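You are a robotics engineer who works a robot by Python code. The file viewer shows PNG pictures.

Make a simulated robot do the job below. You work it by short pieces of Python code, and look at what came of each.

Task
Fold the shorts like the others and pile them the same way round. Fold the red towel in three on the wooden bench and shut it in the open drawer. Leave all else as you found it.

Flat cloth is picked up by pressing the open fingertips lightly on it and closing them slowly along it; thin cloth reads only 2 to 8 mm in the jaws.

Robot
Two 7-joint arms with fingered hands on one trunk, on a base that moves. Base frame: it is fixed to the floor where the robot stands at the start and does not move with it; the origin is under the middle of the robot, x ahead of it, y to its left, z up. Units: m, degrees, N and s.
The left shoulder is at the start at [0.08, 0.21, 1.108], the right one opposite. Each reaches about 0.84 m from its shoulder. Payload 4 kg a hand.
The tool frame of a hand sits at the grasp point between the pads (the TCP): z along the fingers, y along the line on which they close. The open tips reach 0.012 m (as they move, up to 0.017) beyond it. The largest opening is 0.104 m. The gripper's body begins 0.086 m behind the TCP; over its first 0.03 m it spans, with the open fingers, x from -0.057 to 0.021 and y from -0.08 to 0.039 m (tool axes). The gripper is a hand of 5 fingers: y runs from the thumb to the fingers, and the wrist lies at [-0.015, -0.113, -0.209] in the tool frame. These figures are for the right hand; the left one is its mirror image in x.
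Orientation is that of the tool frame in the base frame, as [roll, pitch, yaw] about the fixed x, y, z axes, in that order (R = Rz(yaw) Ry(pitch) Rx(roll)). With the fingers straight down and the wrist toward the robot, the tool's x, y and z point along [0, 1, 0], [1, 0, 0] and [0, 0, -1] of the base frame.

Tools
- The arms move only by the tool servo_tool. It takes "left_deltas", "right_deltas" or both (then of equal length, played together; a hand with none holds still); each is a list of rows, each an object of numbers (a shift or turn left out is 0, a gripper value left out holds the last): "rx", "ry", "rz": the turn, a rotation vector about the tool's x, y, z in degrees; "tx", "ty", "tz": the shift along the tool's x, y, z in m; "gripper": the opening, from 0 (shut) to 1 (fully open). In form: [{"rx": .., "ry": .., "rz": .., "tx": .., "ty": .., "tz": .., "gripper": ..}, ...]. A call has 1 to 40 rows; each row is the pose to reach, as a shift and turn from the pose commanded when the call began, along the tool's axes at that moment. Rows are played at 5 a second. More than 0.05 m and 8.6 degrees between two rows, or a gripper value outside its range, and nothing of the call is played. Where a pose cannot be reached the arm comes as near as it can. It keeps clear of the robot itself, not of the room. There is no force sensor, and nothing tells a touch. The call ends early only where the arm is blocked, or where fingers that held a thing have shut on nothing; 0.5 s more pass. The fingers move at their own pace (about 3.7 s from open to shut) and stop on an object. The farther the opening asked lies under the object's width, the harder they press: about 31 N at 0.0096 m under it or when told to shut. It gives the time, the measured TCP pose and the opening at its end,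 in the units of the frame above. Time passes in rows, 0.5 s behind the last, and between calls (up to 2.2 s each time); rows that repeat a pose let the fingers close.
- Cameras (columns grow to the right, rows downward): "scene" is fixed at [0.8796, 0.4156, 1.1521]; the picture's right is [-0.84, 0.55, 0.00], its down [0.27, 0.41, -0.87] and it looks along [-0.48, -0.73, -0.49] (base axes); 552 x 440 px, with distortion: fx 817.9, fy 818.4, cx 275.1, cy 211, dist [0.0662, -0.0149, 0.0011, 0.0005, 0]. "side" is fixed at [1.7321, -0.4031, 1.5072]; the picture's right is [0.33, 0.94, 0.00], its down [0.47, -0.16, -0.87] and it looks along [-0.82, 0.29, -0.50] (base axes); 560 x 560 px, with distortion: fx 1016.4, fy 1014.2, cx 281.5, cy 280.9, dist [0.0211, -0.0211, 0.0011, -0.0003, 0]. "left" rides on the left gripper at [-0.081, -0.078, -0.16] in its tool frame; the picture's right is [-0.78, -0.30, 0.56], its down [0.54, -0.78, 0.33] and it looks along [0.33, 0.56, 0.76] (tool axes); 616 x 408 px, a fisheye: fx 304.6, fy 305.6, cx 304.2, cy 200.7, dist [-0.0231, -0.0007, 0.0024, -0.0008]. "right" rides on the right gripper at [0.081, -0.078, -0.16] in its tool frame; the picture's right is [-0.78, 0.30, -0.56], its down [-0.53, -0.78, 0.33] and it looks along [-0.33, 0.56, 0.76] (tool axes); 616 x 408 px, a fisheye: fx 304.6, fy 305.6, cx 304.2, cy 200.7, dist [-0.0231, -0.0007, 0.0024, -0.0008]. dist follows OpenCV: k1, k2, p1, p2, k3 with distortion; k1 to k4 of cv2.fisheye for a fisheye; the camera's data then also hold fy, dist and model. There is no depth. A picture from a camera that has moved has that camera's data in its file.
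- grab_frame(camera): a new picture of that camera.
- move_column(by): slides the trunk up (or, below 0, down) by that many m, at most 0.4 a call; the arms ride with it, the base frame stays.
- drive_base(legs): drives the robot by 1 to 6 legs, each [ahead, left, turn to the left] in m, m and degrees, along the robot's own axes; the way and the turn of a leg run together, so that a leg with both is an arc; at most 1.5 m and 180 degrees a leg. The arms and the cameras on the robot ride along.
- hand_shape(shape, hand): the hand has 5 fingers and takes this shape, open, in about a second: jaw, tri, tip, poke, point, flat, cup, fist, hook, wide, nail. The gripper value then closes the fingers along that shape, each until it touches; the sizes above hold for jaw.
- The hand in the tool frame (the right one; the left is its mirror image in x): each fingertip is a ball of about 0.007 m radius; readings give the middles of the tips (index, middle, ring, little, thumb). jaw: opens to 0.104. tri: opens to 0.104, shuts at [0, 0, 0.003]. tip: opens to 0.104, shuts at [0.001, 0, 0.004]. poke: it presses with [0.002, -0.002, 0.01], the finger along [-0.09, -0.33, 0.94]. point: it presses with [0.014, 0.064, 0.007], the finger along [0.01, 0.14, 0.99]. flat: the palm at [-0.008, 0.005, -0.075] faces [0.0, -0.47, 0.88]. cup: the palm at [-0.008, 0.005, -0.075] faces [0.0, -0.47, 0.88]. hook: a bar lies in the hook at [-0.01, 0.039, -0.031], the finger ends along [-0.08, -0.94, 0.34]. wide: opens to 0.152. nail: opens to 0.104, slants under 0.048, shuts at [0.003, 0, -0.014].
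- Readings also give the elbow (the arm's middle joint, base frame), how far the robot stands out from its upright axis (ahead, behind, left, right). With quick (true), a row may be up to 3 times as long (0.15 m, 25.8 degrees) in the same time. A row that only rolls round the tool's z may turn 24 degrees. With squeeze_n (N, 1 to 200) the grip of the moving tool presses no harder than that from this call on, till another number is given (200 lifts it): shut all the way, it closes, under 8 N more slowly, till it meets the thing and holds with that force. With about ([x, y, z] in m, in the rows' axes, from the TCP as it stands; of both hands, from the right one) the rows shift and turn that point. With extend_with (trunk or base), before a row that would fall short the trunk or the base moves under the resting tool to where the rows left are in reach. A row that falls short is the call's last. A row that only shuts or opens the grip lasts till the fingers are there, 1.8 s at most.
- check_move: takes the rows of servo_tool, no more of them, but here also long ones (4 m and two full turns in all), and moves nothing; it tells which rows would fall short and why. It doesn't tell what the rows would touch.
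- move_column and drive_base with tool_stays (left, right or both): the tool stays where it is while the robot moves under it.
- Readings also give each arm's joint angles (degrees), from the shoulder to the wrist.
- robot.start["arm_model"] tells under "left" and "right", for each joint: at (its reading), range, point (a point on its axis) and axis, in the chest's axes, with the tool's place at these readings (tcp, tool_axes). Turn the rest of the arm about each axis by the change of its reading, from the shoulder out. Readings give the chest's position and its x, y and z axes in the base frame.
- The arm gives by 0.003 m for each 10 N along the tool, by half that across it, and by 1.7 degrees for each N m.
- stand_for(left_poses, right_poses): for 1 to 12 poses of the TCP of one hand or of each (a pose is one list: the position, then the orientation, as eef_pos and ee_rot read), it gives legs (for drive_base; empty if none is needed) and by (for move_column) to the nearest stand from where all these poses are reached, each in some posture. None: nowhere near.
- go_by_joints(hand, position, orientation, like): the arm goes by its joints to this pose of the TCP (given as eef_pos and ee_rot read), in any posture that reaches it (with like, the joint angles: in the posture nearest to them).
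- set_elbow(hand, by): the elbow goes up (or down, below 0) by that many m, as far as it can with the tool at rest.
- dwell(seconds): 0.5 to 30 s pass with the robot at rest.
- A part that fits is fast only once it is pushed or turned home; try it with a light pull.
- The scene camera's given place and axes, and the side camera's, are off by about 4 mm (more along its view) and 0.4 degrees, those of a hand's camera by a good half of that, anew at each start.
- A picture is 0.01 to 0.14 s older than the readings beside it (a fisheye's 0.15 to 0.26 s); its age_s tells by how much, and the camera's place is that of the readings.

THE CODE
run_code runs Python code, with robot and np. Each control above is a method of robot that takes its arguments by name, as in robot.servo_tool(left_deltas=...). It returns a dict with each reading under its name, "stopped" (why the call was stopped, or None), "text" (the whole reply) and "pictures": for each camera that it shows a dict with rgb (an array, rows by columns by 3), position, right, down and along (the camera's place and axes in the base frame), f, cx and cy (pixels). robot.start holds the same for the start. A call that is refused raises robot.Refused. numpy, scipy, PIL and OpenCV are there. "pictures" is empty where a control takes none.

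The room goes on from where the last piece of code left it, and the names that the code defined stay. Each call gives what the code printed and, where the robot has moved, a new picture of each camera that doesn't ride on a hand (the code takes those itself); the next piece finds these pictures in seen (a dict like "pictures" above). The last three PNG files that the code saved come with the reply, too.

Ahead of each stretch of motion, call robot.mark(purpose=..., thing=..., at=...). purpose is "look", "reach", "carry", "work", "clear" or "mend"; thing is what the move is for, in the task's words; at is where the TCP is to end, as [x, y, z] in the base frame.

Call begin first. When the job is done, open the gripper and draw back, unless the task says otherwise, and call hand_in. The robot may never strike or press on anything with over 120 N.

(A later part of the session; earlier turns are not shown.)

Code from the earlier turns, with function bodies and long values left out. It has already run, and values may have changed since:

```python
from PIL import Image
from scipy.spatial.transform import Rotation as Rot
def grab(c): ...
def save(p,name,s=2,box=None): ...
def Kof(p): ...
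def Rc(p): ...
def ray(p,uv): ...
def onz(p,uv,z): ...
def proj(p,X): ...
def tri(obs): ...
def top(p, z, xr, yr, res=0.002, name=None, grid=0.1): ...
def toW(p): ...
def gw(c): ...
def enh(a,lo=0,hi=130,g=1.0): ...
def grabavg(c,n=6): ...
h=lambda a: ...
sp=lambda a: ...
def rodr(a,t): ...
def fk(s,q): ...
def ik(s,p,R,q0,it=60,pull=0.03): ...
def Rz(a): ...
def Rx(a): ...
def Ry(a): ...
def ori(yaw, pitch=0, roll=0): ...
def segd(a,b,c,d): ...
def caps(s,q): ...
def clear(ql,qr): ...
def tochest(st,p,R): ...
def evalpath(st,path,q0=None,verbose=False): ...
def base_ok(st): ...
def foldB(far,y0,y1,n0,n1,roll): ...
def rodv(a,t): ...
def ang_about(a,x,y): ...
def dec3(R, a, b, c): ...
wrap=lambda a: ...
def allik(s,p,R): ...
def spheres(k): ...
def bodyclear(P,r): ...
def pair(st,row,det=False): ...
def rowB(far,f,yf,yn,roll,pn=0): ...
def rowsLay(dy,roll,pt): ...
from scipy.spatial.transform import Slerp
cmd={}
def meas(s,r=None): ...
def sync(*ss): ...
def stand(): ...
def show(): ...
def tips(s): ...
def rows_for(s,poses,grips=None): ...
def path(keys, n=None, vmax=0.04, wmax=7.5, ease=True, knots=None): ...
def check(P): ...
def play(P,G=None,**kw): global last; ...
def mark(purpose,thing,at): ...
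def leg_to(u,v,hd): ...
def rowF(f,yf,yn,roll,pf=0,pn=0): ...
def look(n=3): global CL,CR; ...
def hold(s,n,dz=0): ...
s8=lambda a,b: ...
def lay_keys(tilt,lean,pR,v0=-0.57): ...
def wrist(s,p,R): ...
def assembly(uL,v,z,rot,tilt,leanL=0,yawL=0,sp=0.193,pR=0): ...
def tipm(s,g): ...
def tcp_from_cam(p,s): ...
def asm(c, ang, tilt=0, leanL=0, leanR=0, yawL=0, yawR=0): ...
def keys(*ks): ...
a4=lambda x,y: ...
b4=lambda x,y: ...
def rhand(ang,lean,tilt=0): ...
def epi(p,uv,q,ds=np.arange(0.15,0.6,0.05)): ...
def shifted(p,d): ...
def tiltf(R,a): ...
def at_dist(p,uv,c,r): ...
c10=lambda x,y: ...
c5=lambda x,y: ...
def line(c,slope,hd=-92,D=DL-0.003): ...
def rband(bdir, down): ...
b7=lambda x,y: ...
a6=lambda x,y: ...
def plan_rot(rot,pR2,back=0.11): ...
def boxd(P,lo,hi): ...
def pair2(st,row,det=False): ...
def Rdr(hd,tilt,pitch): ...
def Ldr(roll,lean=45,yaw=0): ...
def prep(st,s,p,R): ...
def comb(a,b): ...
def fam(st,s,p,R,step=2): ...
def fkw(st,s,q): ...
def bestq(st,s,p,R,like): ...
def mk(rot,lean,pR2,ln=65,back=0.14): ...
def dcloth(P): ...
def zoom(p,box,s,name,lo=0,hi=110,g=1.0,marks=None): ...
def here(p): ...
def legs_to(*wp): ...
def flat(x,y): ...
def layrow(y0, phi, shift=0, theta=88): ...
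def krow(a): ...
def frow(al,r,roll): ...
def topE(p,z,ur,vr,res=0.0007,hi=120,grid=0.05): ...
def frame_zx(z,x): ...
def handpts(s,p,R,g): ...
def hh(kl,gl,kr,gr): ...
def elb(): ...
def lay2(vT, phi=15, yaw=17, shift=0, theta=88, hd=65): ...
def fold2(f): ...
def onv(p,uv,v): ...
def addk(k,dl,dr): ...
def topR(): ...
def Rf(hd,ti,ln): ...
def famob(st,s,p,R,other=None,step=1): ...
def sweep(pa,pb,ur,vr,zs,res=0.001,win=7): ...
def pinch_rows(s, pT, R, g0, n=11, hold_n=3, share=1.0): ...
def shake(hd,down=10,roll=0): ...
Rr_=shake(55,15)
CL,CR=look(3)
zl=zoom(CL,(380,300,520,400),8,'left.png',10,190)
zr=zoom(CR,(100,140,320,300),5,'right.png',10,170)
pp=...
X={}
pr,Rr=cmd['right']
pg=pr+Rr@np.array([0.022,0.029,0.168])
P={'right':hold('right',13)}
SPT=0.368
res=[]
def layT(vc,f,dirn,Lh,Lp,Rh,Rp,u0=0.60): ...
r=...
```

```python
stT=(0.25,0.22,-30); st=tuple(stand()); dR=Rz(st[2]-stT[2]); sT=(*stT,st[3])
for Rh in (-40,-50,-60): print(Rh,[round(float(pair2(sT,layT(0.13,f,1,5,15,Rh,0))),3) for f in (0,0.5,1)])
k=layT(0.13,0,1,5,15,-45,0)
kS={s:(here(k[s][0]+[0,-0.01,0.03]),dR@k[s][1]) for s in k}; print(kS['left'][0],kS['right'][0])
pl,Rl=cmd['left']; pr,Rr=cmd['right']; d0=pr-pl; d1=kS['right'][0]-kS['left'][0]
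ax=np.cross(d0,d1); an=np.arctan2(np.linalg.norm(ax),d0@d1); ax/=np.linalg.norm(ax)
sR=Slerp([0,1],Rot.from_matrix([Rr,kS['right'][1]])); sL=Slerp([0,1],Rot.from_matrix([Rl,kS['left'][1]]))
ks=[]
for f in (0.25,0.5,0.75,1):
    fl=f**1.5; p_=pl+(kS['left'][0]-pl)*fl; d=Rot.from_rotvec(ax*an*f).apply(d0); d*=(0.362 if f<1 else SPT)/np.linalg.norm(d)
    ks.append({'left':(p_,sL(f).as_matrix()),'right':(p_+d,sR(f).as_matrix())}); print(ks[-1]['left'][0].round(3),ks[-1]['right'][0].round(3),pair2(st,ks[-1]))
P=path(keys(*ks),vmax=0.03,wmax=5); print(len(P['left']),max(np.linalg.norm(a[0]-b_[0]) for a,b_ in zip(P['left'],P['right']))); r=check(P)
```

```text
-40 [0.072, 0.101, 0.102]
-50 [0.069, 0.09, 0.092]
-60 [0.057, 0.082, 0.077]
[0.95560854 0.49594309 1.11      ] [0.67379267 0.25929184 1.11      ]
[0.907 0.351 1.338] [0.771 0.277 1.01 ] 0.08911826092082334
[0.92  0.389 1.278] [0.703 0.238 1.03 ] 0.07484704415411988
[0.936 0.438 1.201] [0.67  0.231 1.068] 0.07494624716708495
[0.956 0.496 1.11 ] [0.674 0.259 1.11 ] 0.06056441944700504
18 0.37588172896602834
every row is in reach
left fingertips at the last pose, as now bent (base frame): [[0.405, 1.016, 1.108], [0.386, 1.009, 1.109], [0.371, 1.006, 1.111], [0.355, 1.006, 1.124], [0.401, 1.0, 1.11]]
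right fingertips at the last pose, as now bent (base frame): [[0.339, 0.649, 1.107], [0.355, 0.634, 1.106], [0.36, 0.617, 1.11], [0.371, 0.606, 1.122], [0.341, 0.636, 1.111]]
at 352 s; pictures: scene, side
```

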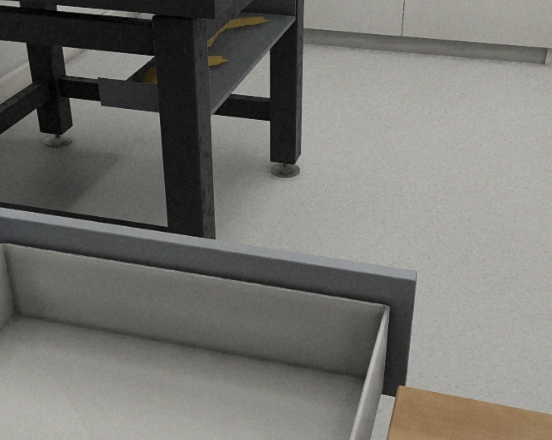

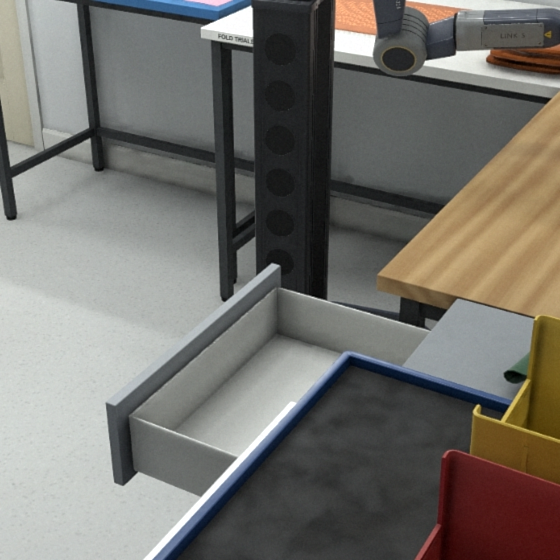

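```python
for k,dz,L_ in zip(ks,(0.01,0.03,0.025,0.0),(0.358,0.354,0.352,0.354)):
    p_=k['left'][0]+[0,0,dz]; d=k['right'][0]-k['left'][0]; d*=L_/np.linalg.norm(d); k['left']=(p_,k['left'][1]); k['right']=(p_+d,k['right'][1])
P=path(keys(*ks),vmax=0.028,wmax=5); r=check(P)
if 'every row' in r['text']:
    mark('work','red towel',ks[-1]['right'][0])
    play(P); show(); elb(); look(2)
```

```text
every row is in reach
left fingertips at the last pose, as now bent (base frame): [[0.405, 1.016, 1.108], [0.386, 1.009, 1.109], [0.371, 1.006, 1.111], [0.355, 1.006, 1.124], [0.401, 1.0, 1.11]]
right fingertips at the last pose, as now bent (base frame): [[0.341, 0.663, 1.107], [0.357, 0.648, 1.106], [0.362, 0.631, 1.11], [0.373, 0.62, 1.122], [0.343, 0.65, 1.111]]
t 358.7 stopped None stand [ 0.251  0.218 10.021  1.251]
left [0.9543 0.4969 1.1091] err [-1.3  0.9 -0.9] rot [-0.1  0.1 -0.1] w 0.002 q [5.2, 82.0, -61.3, 46.7, 15.3, -84.5, 66.8]
right [0.684  0.2682 1.1102] err [-0.5 -0.1  0.2] rot [ 0.1  0.2 -0.1] w 0.0033 q [100.3, -65.0, -129.2, 108.6, -73.8, -95.7, 1.7]
{'left': array([0.574, 0.532, 1.2  ]), 'right': array([0.351, 0.291, 1.113])}
at 360 s; pictures: scene, side, left.png, right.png
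```

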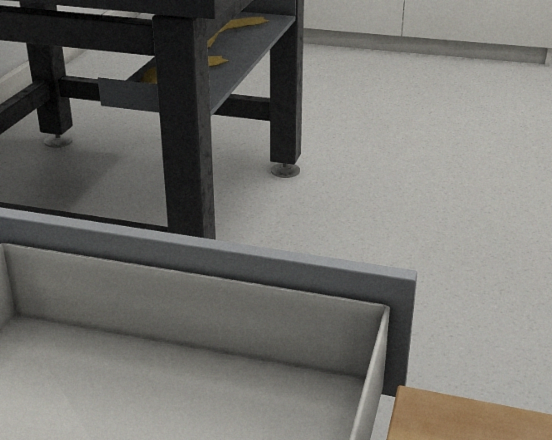

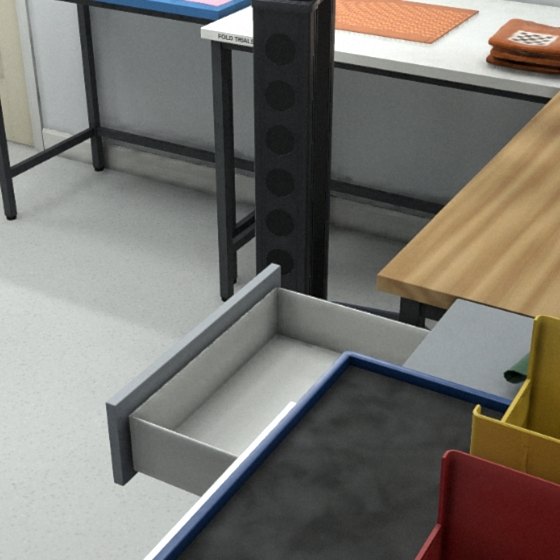

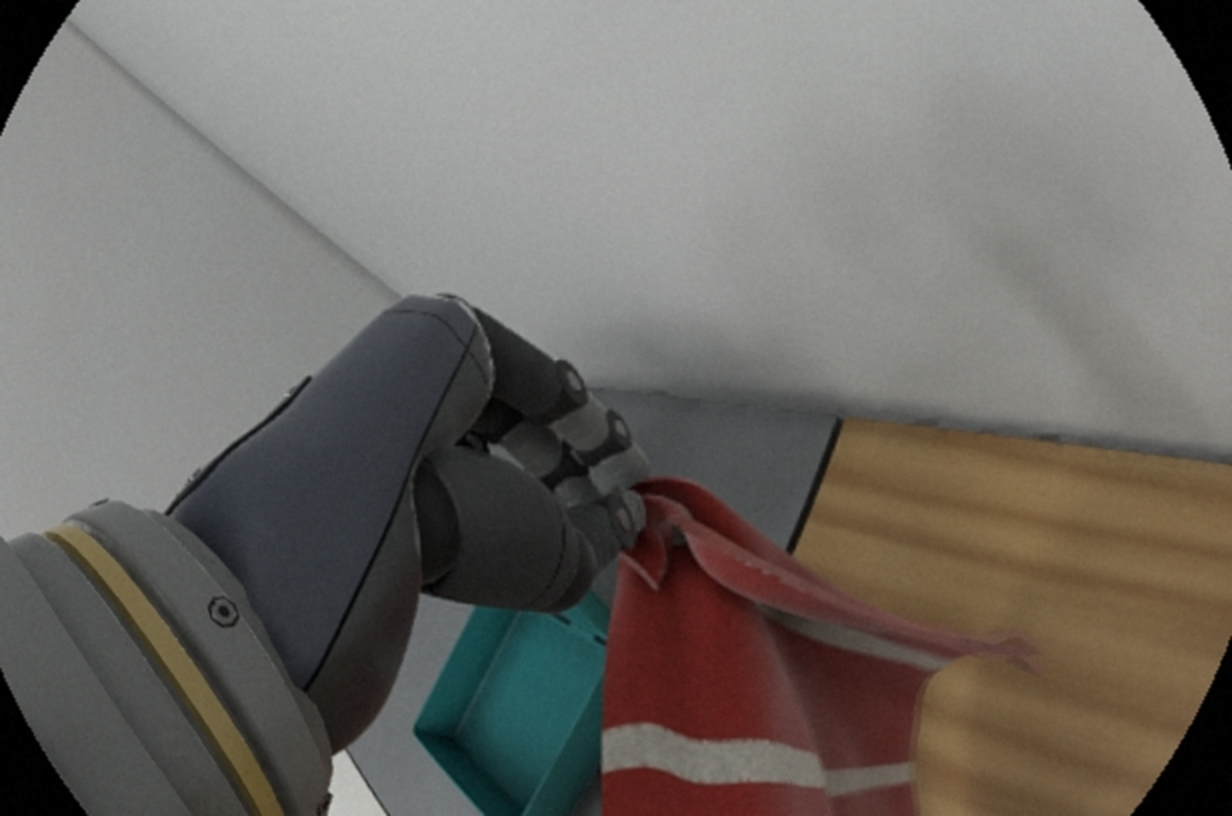

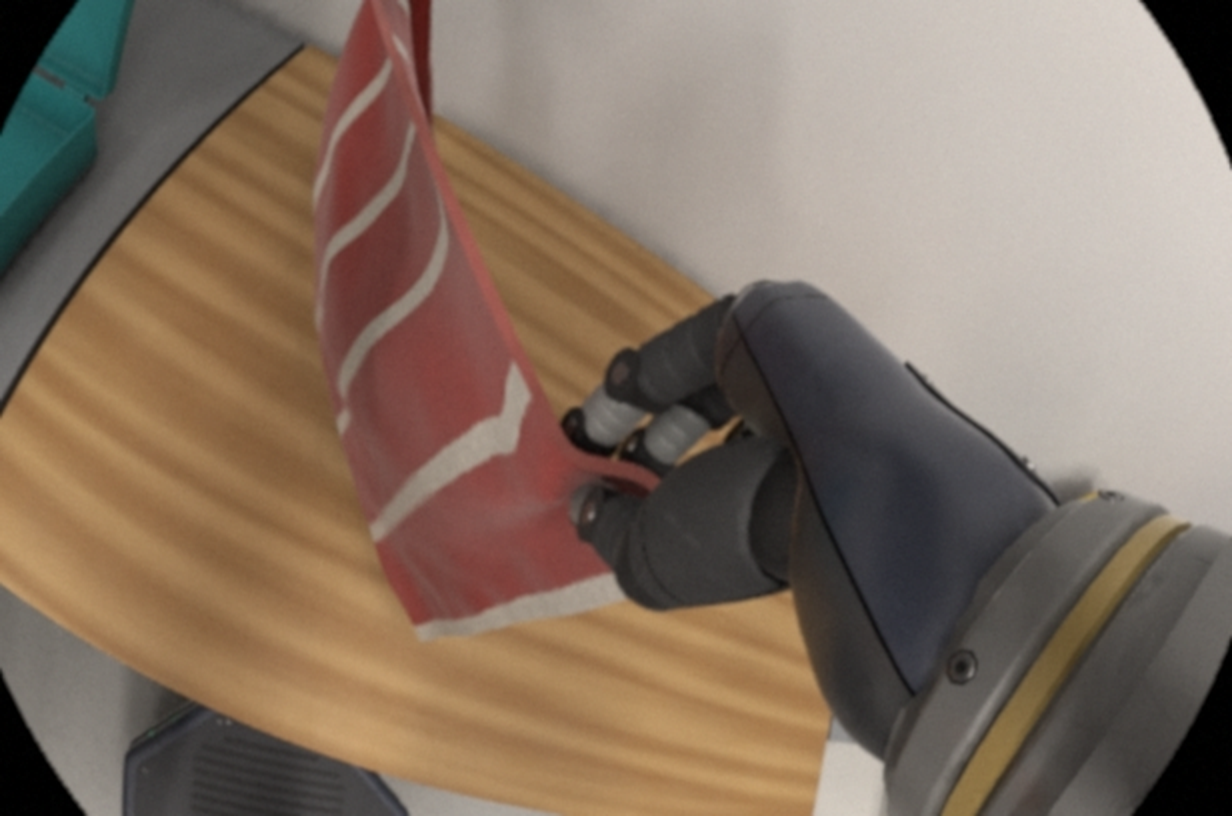

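```python
fam(st,'right',*cmd['right'],step=3)
SPT=0.355
def layK(v,z,ti=0): return {'left':(np.array([0.968,v,z]),Rx(-ti)@ori(5,15)),'right':(np.array([0.968-SPT,v,z]),Rx(-ti)@ori(-45,0))}
LK=[layK(0.0,1.065),layK(0.07,1.035,5),layK(0.15,0.965,12),layK(0.215,0.895,20),layK(0.255,0.835,25)]
LKh=[{s:(here(k[s][0]),dR@k[s][1]) for s in k} for k in LK]
P=path(keys(*LKh),vmax=0.025,wmax=5); r=check(P)
for k in LK: print(pair2(sT,k,True))
```

```text
[ -67.   55.   35.  108.  -62. -108.    7.] E [0.41 0.26 1.07] 0.076
[-82.  69.  56. 108. -77. -90.   0.] E [0.34 0.3  1.13] 0.016
[-91.  86.  72. 108. -91. -71.  -2.] E [0.29 0.32 1.23] -0.052
[ -94.  105.   86.  108. -107.  -52.    2.] E [0.27 0.3  1.33] -0.052
[ 16. 118. -95. 108.  79. -87. 107.] E [ 0.63 -0.02  1.39] 0.165
[  16.   98.  -81.  108.   64. -106.  101.] E [ 0.66 -0.02  1.29] 0.184
every row is in reach
left fingertips at the last pose, as now bent (base frame): [[0.133, 1.059, 0.836], [0.116, 1.054, 0.83], [0.101, 1.049, 0.825], [0.082, 1.05, 0.829], [0.127, 1.044, 0.836]]
right fingertips at the last pose, as now bent (base frame): [[0.071, 0.706, 0.831], [0.085, 0.69, 0.839], [0.088, 0.674, 0.845], [0.093, 0.664, 0.861], [0.072, 0.694, 0.837]]
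(np.float64(0.075), np.float64(0.075), np.float64(0.527), np.float64(0.318), array([  11.,   93., -100.,   50.,   47.,  -73.,   84.]), array([ 12., 103., -95., 109.,  67., -95., 112.]))
(np.float64(0.07), np.float64(0.074), np.float64(0.474), np.float64(0.347), array([ 27.,  75., -77.,  68.,  22., -78.,  79.]), array([  -9.,  106., -107.,  102.,   71.,  -96.,  124.]))
(np.float64(0.06), np.float64(0.06), np.float64(0.437), np.float64(0.416), array([  37.,   97., -126.,   79.,   40.,  -48.,  119.]), array([ -36.,  102., -126.,   85.,   78.,  -92.,  132.]))
(np.float64(0.071), np.float64(0.072), np.float64(0.437), np.float64(0.503), array([  52.,   84., -125.,   79.,   17.,  -38.,  128.]), array([ -55.,   86., -129.,   59.,   76.,  -97.,  127.]))
(np.float64(0.043), np.float64(0.058), np.float64(0.463), np.float64(0.572), array([  69.,   55., -102.,   72.,    8.,  -30.,   96.]), array([ -68.,   68., -113.,   29.,   58., -100.,  115.]))
at 362 s; pictures: scene, side
```

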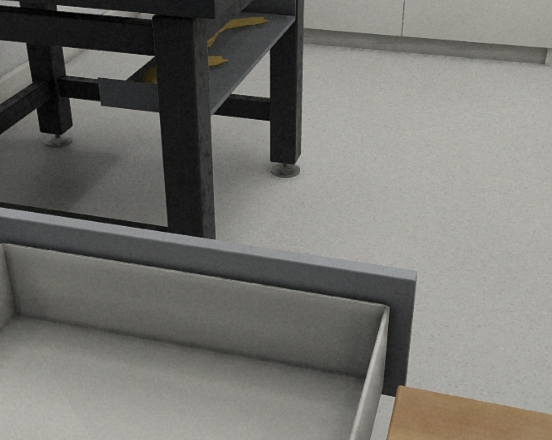

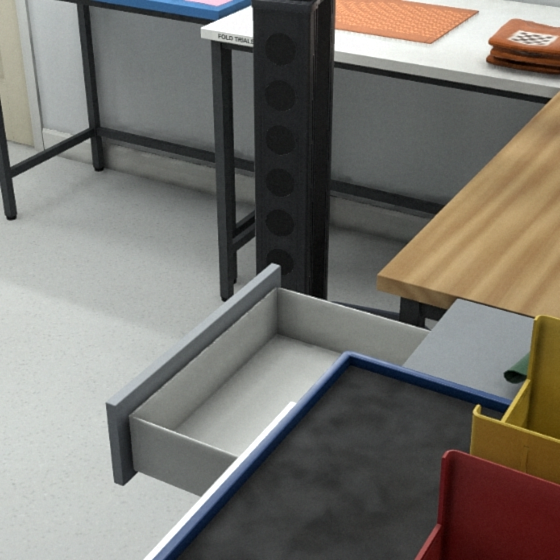

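```python
mark('work','red towel',(0.613,0.265,0.833))
last=robot.drive_base(legs=legs_to(stT)); sync(); show()
LK=[layK(0.005,1.065),layK(0.075,1.035,4),layK(0.155,0.965,10),layK(0.222,0.895,15),layK(0.265,0.833,18)]
P=path(keys(*LK),vmax=0.022,wmax=5); r=check(P)
if 'every row' in r['text']:
    play(P); show(); elb(); look(3)
    a=topE(CL,0.803,(0.5,1.1),(-0.1,0.4),0.001,hi=190); b_=topE(CR,0.803,(0.5,1.1),(-0.1,0.4),0.001,hi=190); Image.fromarray(np.hstack([a,b_])).save('top.png')
```

```text
t 364.6 stopped None stand [  0.25    0.218 -29.993   1.251]
left [ 0.9683 -0.0196  1.1098] err [0. 0. 0.] rot [0. 0. 0.] w 0.0017 q [5.0, 82.2, -61.2, 46.3, 15.3, -84.4, 66.7]
right [ 0.6139 -0.0204  1.1097] err [0. 0. 0.] rot [0. 0. 0.] w 0.0033 q [100.3, -64.9, -129.2, 108.5, -73.9, -95.7, 1.8]
every row is in reach
left fingertips at the last pose, as now bent (base frame): [[0.574, 0.84, 0.833], [0.555, 0.846, 0.83], [0.542, 0.854, 0.826], [0.528, 0.866, 0.833], [0.56, 0.832, 0.835]]
right fingertips at the last pose, as now bent (base frame): [[0.299, 0.611, 0.83], [0.299, 0.59, 0.835], [0.292, 0.575, 0.84], [0.29, 0.562, 0.856], [0.292, 0.601, 0.835]]
t 369.6 stopped None stand [  0.25    0.218 -29.993   1.251]
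left [0.9672 0.2664 0.833 ] err [-0.8  1.4 -0. ] rot [ 0.3  0.  -0. ] w 0.002 q [68.7, 38.7, -79.4, 73.8, 6.3, -38.1, 63.6]
right [0.6134 0.2654 0.833 ] err [ 0.4  0.4 -0. ] rot [-0.1 -0.1 -0.1] w 0.0033 q [81.4, -52.1, -127.1, 36.9, -91.0, -87.3, 87.1]
{'left': array([0.555, 0.493, 1.015]), 'right': array([0.282, 0.217, 1.058])}
at 370 s; pictures: scene, side, left.png, right.png, top.png
```

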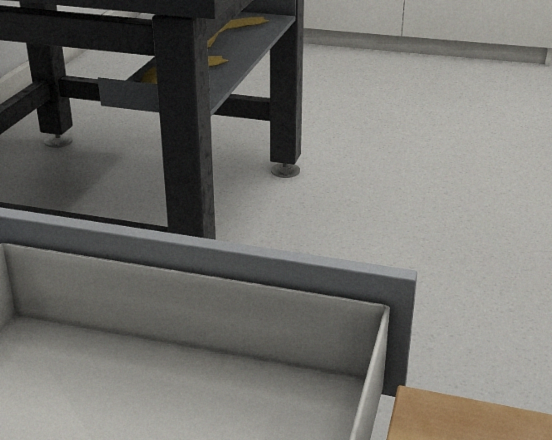

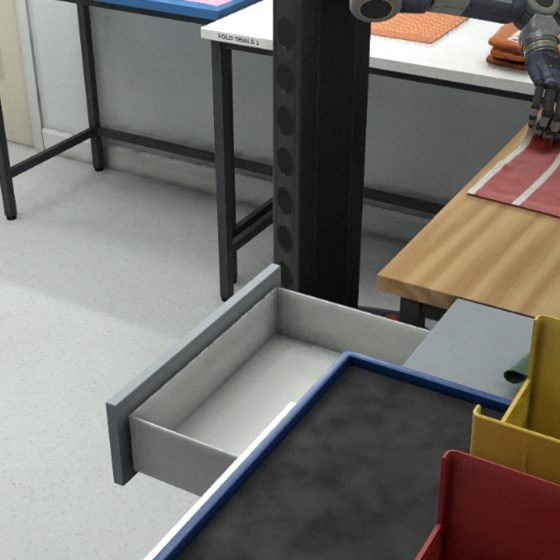

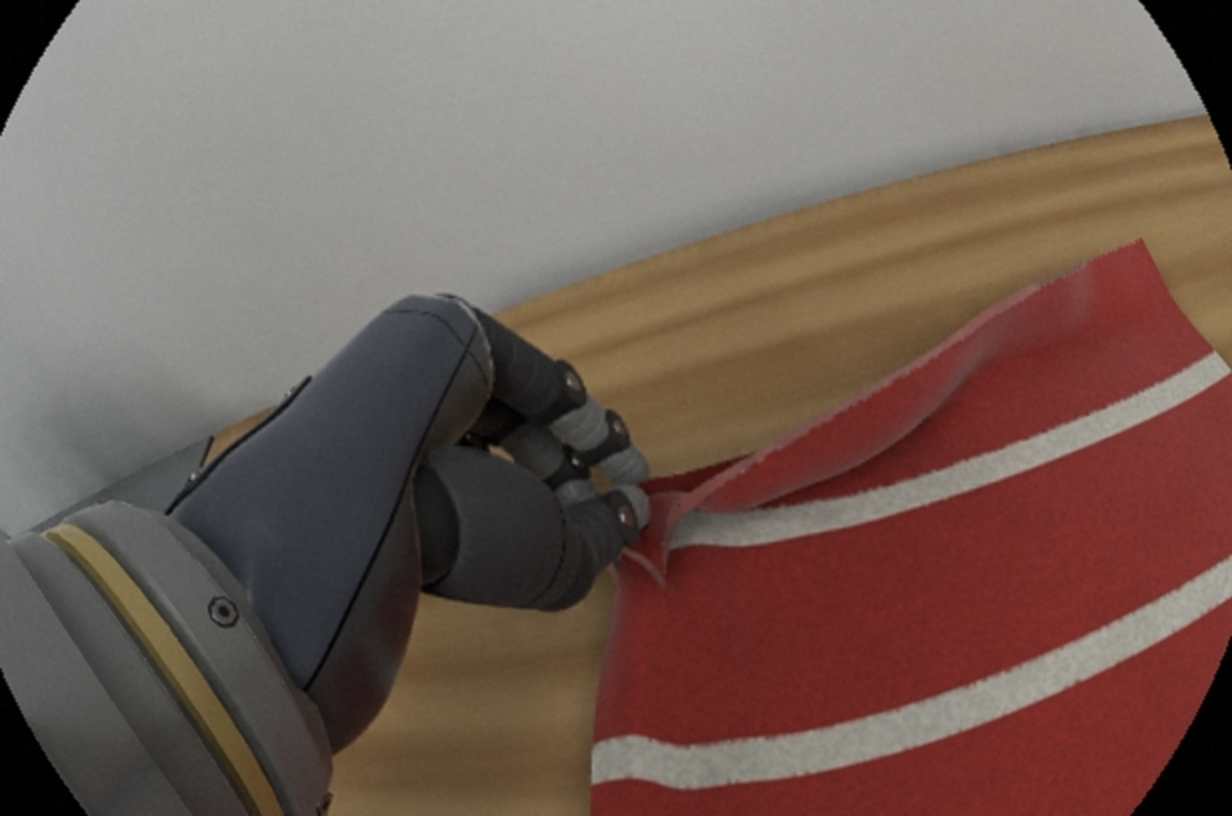

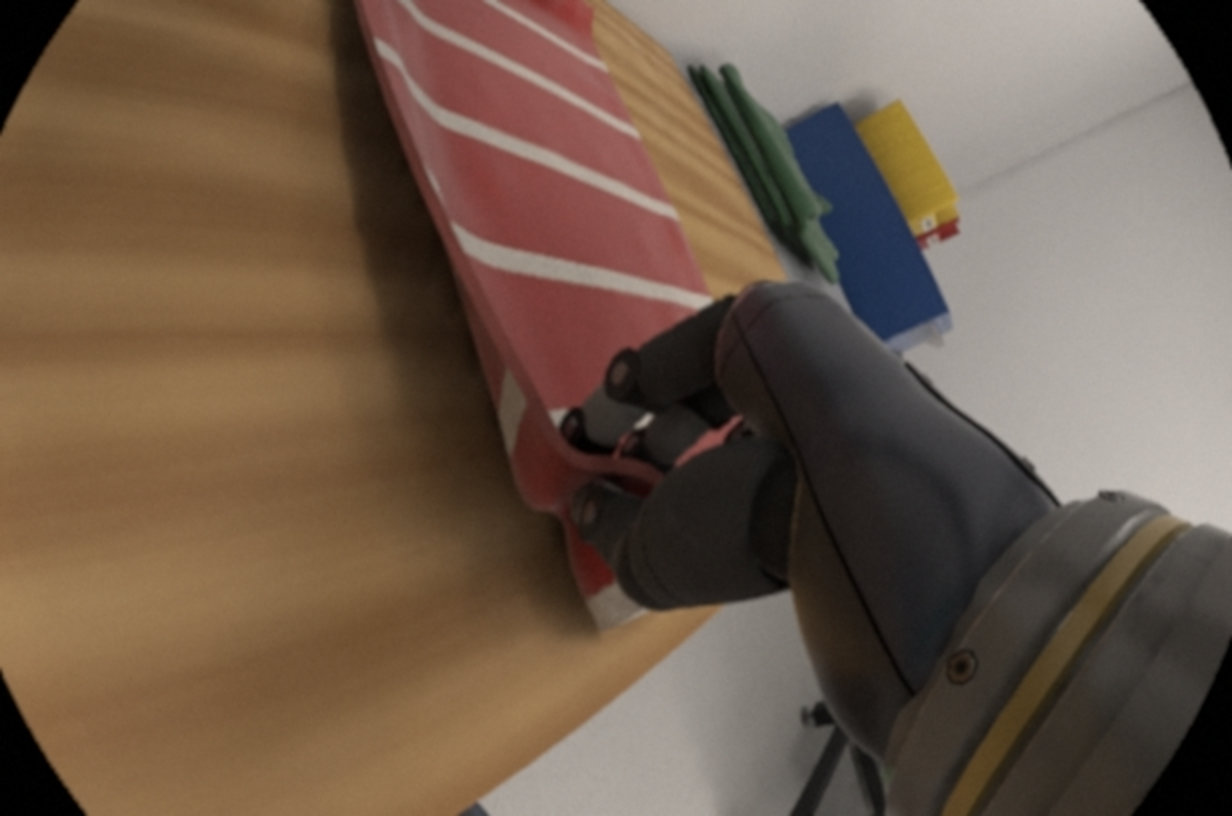

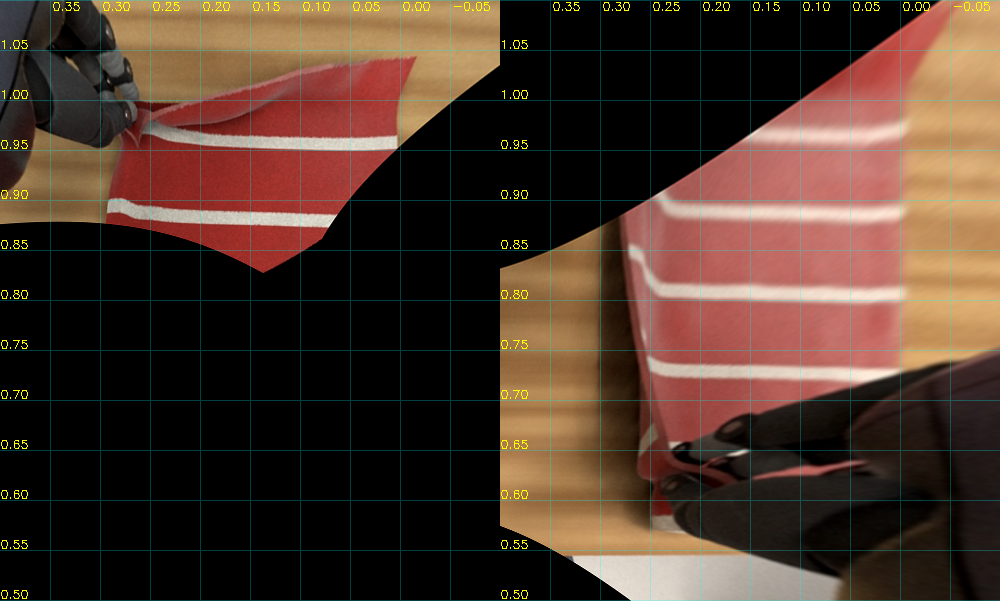

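```python
pl,Rl=cmd['left']; pr,Rr=cmd['right']
P=path({'left':[(pl+[0.012,0,-0.002],Rl),(pl+[0.055,0.003,-0.002],Rl),(pl+[0.06,0.02,0.05],Rl),((0.90,0.36,1.0),ori(0,5))],
        'right':[(pr+[0,0.004,0],Rr),(pr+[0,0.014,0.012],Rr),(pr+[0,0.01,0.06],Rr),((0.62,0.12,1.0),ori(-35,0))]},knots=[0,4,9,12,20],n=21)
r=check(P)
if 'every row' in r['text']:
    mark('clear','red towel',(0.62,0.12,1.0))
    n=len(P['left']); play(P,{'left':[0.08,0.16,0.24]+[0.3]*(n-3),'right':[0.1,0.2,0.3]+[0.35]*(n-3)}); show(); elb(); look(3)
    a=topE(CL,0.803,(0.5,1.1),(-0.1,0.4),0.001,hi=190); b_=topE(CR,0.803,(0.5,1.1),(-0.1,0.4),0.001,hi=190); Image.fromarray(np.hstack([a,b_])).save('top.png')
```

```text
every row is in reach
left fingertips at the last pose, as now bent (base frame): [[0.46, 0.865, 0.996], [0.441, 0.873, 0.999], [0.43, 0.883, 1.001], [0.42, 0.896, 1.013], [0.447, 0.858, 1.001]]
right fingertips at the last pose, as now bent (base frame): [[0.396, 0.508, 0.997], [0.402, 0.487, 0.996], [0.398, 0.47, 1.0], [0.401, 0.454, 1.012], [0.392, 0.496, 1.001]]
t 375.4 stopped None stand [  0.25    0.218 -29.988   1.252]
left [0.8988 0.3591 1.0008] err [-1.2 -0.9  0.8] rot [-0.1  0.2 -0. ] w 0.0304 q [83.1, 67.6, -82.5, 102.1, 39.2, -71.8, 47.2]
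right [0.6197 0.1206 0.9998] err [-0.3  0.6 -0.2] rot [-0.  -0.2  0.1] w 0.0353 q [77.9, -49.1, -120.4, 101.1, -65.9, -86.6, 25.0]
{'left': array([0.573, 0.595, 1.135]), 'right': array([0.265, 0.213, 1.048])}
at 375 s; pictures: scene, side, left.png, right.png, top.png
```

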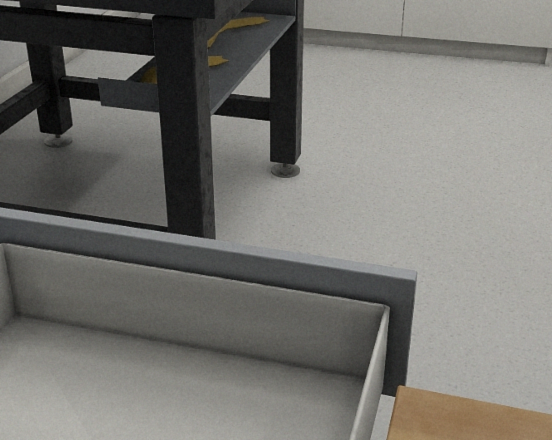

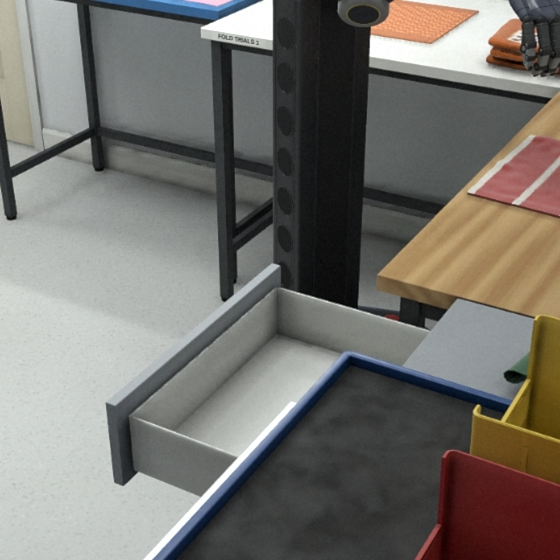

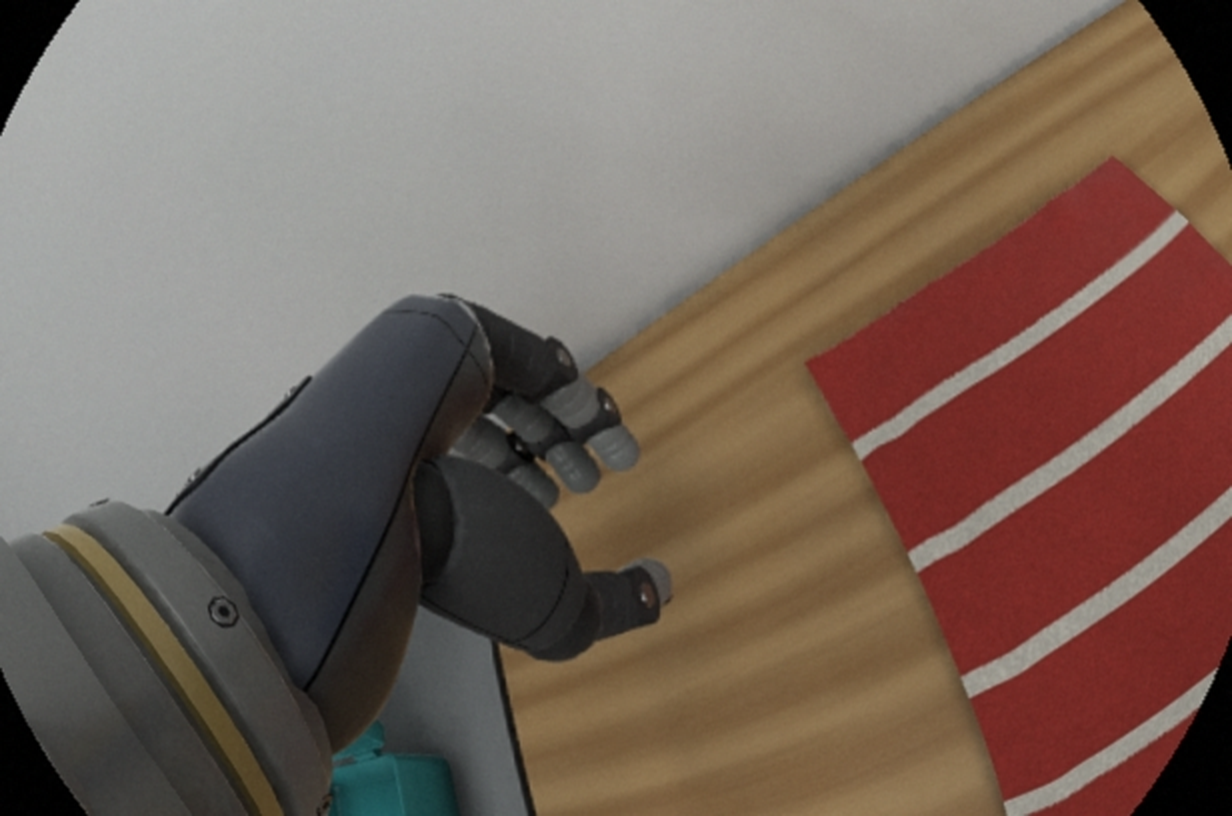

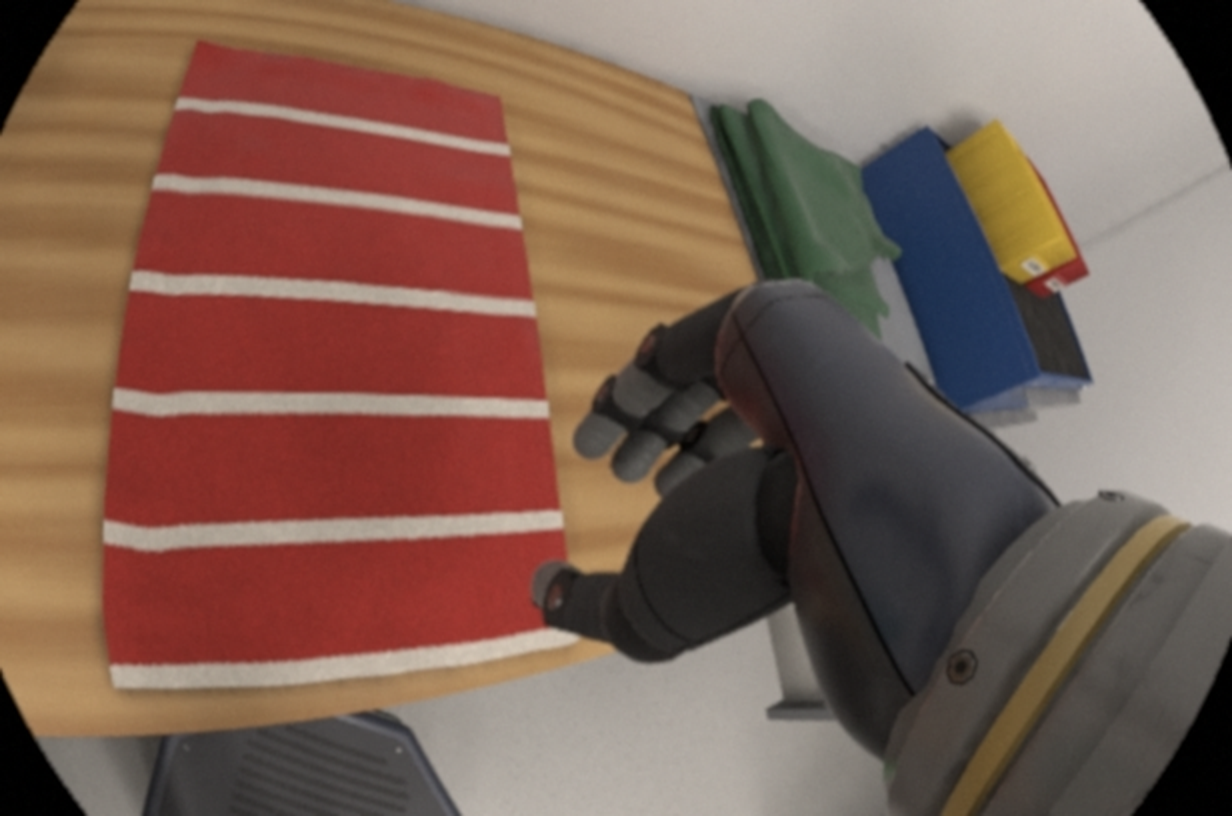

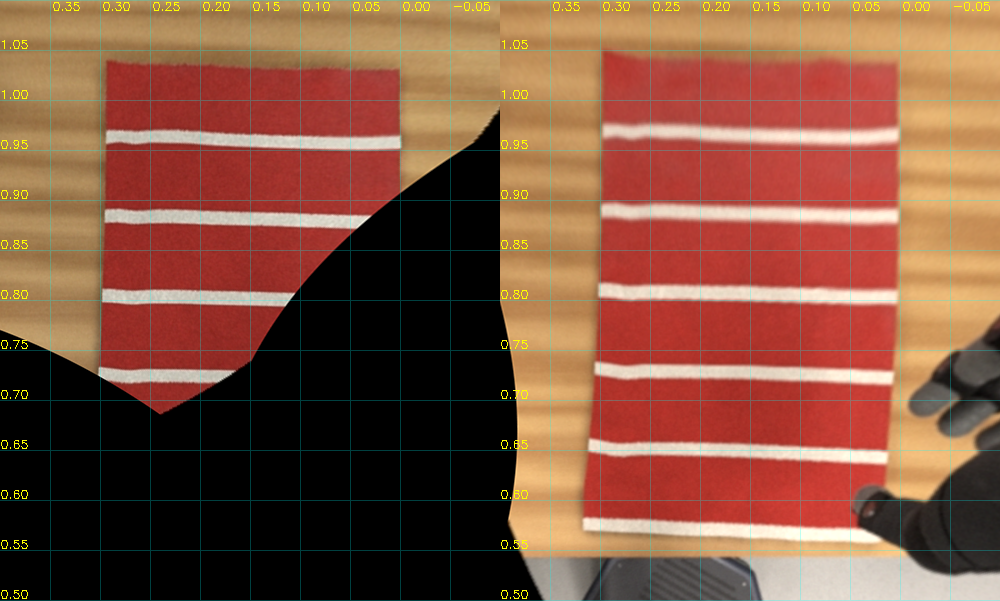

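```python
show()
print(stand())
```

```text
t 375.4 stopped None stand [  0.25    0.218 -29.988   1.252]
left [0.8988 0.3591 1.0008] err [-1.2 -0.9  0.8] rot [-0.1  0.2 -0. ] w 0.0304 q [83.1, 67.6, -82.5, 102.1, 39.2, -71.8, 47.2]
right [0.6197 0.1206 0.9998] err [-0.3  0.6 -0.2] rot [-0.  -0.2  0.1] w 0.0353 q [77.9, -49.1, -120.4, 101.1, -65.9, -86.6, 25.0]
(np.float64(0.24991709096922923), np.float64(0.2182553725374887), np.float64(-29.987854849740728), np.float64(1.2515999999999998))
at 375 s; pictures: none, as the robot has not moved
```

```python
from PIL import Image
CS=grabavg('side',3); CC=grabavg('scene',3)
Image.fromarray(np.clip(CS['rgb'],0,255).astype(np.uint8)).resize((1120,1120)).save('s.png')
look(3)
```

```text
at 375 s; pictures: s.png, left.png, right.png
```

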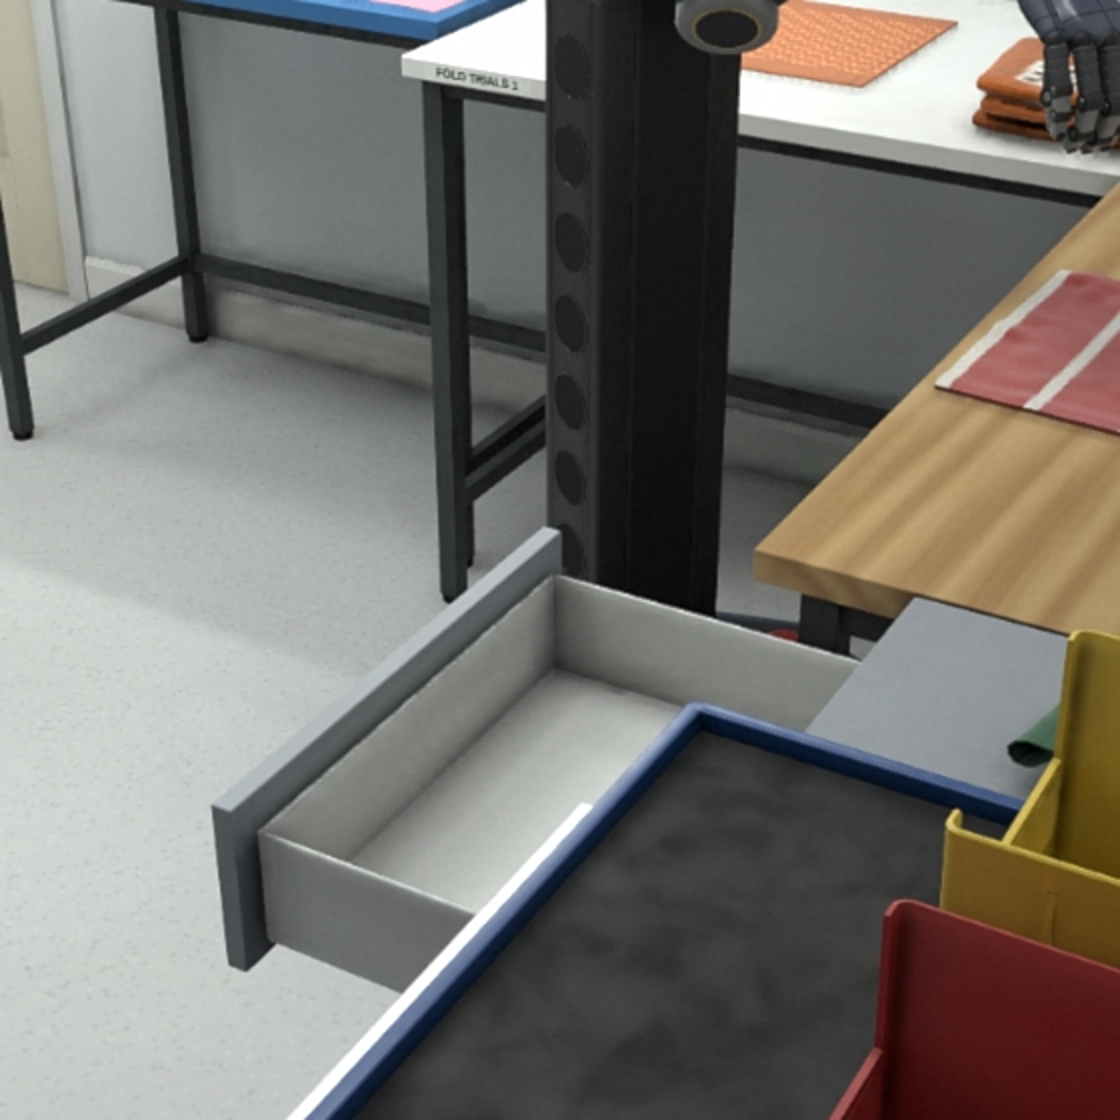

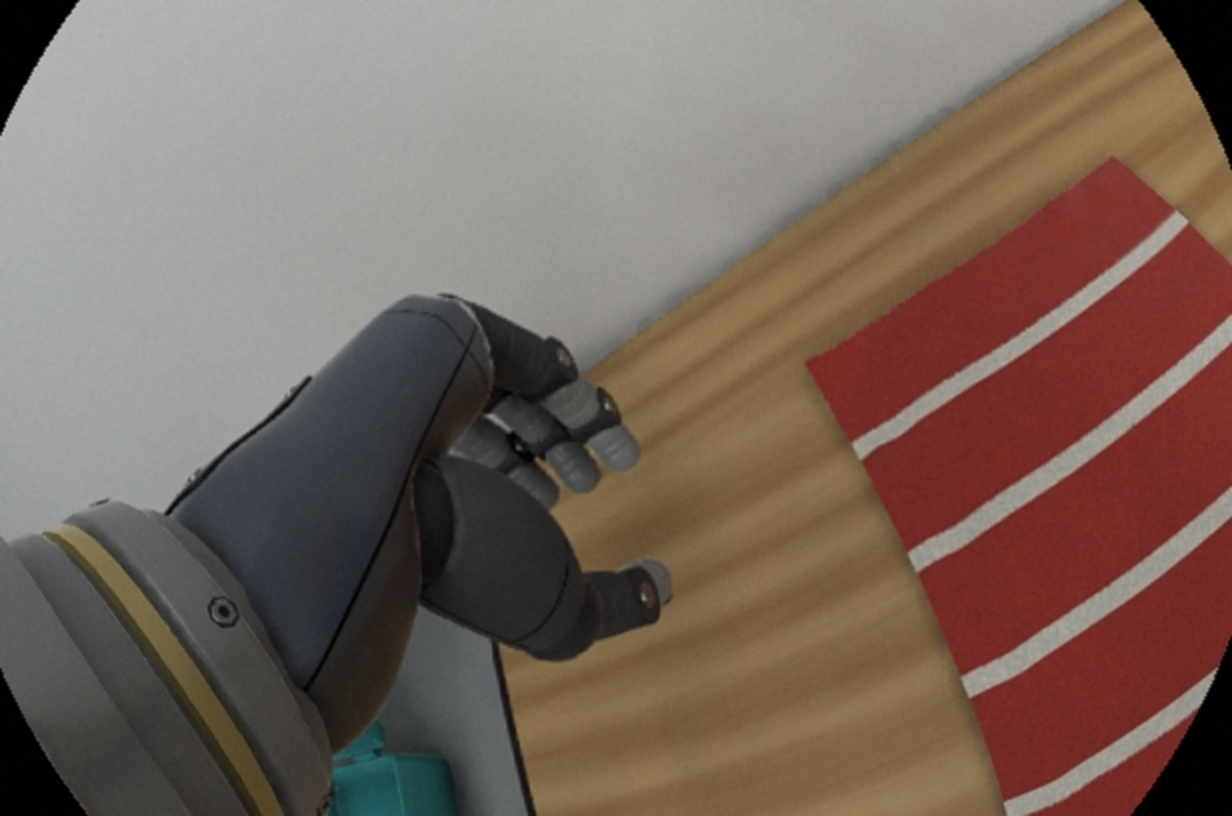

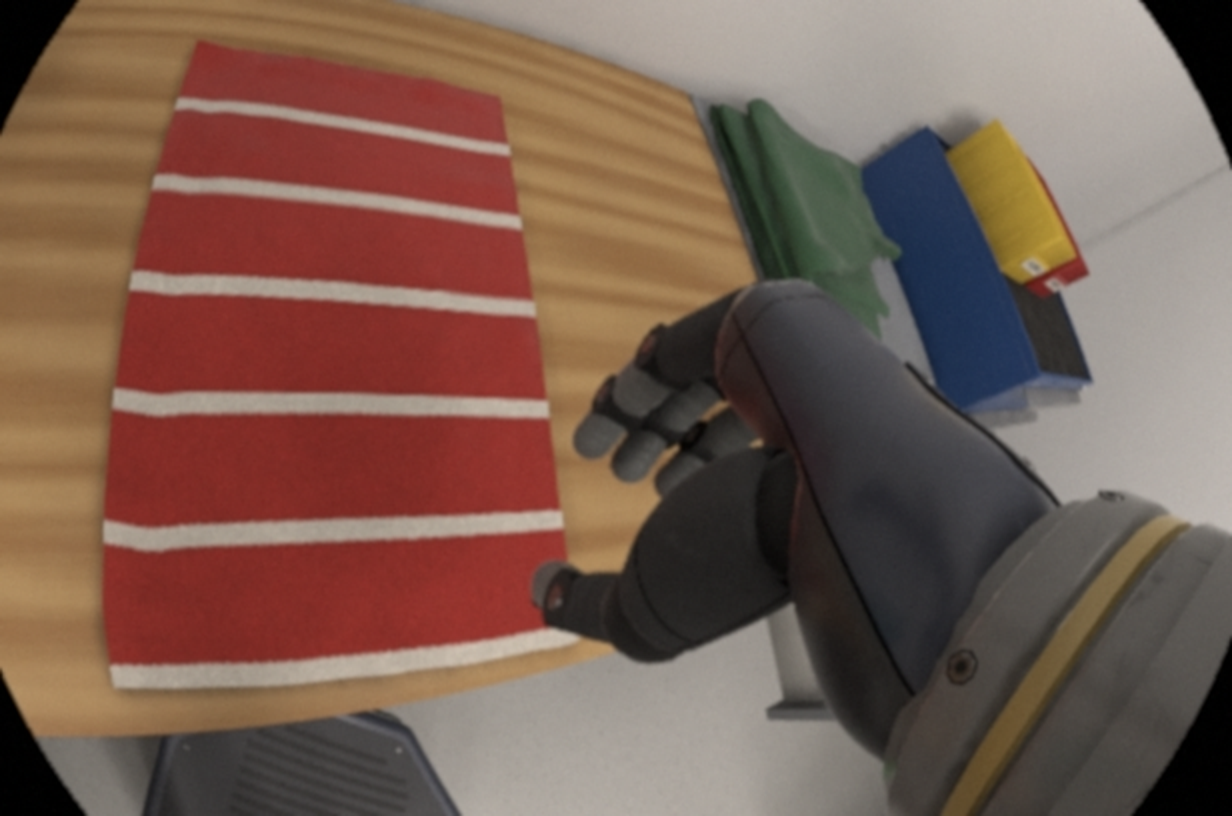

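```python
im=topE(CR,0.803,(0.48,1.1),(-0.06,0.38),0.0007,220)
Image.fromarray(im).save('top.png')
cv=zoom(CS,(360,110,560,310),5,'sz.png',20,255,marks=[(0.557,0.018,0.803),(0.568,0.317,0.803),(0.54,-0.29,0.80),(0.54,0.0,0.80),(0.54,0.3,0.8)])
vc=0.165; hs=0.1235
def both(u,z,pt,vc=vc,hs=hs,yw=0): return {'left':(np.array([u,vc+hs,z]),ori(-yw,pt)),'right':(np.array([u,vc-hs,z]),ori(yw,pt))}
rows=[both(0.555,0.785,45),both(0.535,0.805,45),both(0.395,0.82,20),both(0.52,0.93,0),both(0.645,0.825,-15),both(0.70,0.83,-15),both(0.83,0.81,0),both(0.70,0.93,0),both(0.55,0.83,15),both(0.528,0.80,55)]
for u in (0.0,0.05,0.10,0.15,0.2):
    for z in (1.0,1.1,1.15,1.2,1.25,1.3):
        sc=[pair2((u,vc,0,z),r) for r in rows]
        print(u,z,np.round(sc,3))
```

```text
0.0 1.0 [ 0.029  0.029  0.02   0.029  0.029  0.029 -1.     0.029  0.029  0.029]
0.0 1.1 [ 0.029  0.029  0.029  0.029  0.029  0.029 -1.     0.029  0.029  0.029]
0.0 1.15 [ 0.029  0.029  0.029  0.029  0.029  0.029 -1.     0.029  0.029  0.029]
0.0 1.2 [ 0.029  0.029  0.029  0.029  0.029  0.017 -1.     0.029  0.029  0.029]
0.0 1.25 [ 0.029  0.029  0.018  0.029  0.029 -1.    -1.     0.029  0.029  0.029]
0.0 1.3 [ 0.029  0.029 -1.     0.029  0.029 -1.    -1.     0.029  0.029  0.029]
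0.05 1.0 [ 0.029  0.029 -1.     0.029  0.029  0.029 -1.     0.029  0.029  0.029]
0.05 1.1 [ 0.029  0.029  0.028  0.029  0.029  0.029 -1.     0.029  0.029  0.029]
0.05 1.15 [ 0.029  0.029  0.015  0.029  0.029  0.029 -1.     0.029  0.029  0.029]
0.05 1.2 [ 0.029  0.029 -1.     0.029  0.029  0.029 -1.     0.029  0.029  0.029]
0.05 1.25 [ 0.029  0.029 -1.     0.029  0.029  0.029 -1.     0.029  0.029  0.029]
0.05 1.3 [ 0.029  0.029 -1.     0.029  0.029  0.029 -1.     0.029  0.029  0.029]
0.1 1.0 [ 0.029  0.029 -1.     0.029  0.029  0.029  0.029  0.029  0.029  0.029]
0.1 1.1 [ 0.029  0.024 -1.     0.029  0.029  0.029  0.029  0.029  0.029 -1.   ]
0.1 1.15 [ 0.02  -1.    -1.     0.029  0.029  0.029  0.029  0.029  0.029 -1.   ]
0.1 1.2 [ 0.013 -1.    -1.     0.029  0.029  0.029  0.029  0.029  0.029 -1.   ]
0.1 1.25 [ 0.029 -1.    -1.     0.029  0.029  0.029 -1.     0.029  0.029 -1.   ]
0.1 1.3 [ 0.029  0.029 -1.     0.029  0.029  0.029 -1.     0.029  0.029  0.029]
0.15 1.0 [ 0.029  0.022 -1.     0.029  0.029  0.029  0.029  0.029  0.029 -1.   ]
0.15 1.1 [-1.    -1.    -1.     0.029  0.029  0.029  0.029  0.029  0.029 -1.   ]
0.15 1.15 [-1.    -1.    -1.     0.029  0.029  0.029  0.029  0.029  0.029 -1.   ]
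0.15 1.2 [-1.    -1.    -1.     0.029  0.029  0.029  0.029  0.029  0.029 -1.   ]
0.15 1.25 [-1.    -1.    -1.     0.029  0.029  0.029  0.029  0.029  0.029 -1.   ]
0.15 1.3 [-1.    -1.    -1.     0.029  0.029  0.029  0.029  0.029  0.028 -1.   ]
0.2 1.0 [-1.    -1.    -1.     0.029  0.029  0.029  0.029  0.029 -1.    -1.   ]
0.2 1.1 [-1.    -1.    -1.     0.016  0.029  0.029  0.029  0.029  0.024 -1.   ]
0.2 1.15 [-1.    -1.    -1.     0.012  0.029  0.029  0.029  0.029  0.029 -1.   ]
0.2 1.2 [-1.    -1.    -1.     0.021  0.029  0.029  0.029  0.029  0.019 -1.   ]
0.2 1.25 [-1.    -1.    -1.     0.029  0.029  0.029  0.029  0.029 -1.    -1.   ]
0.2 1.3 [-1.    -1.    -1.     0.029  0.029  0.029  0.029  0.029 -1.    -1.   ]
at 375 s; pictures: top.png, sz.png
```

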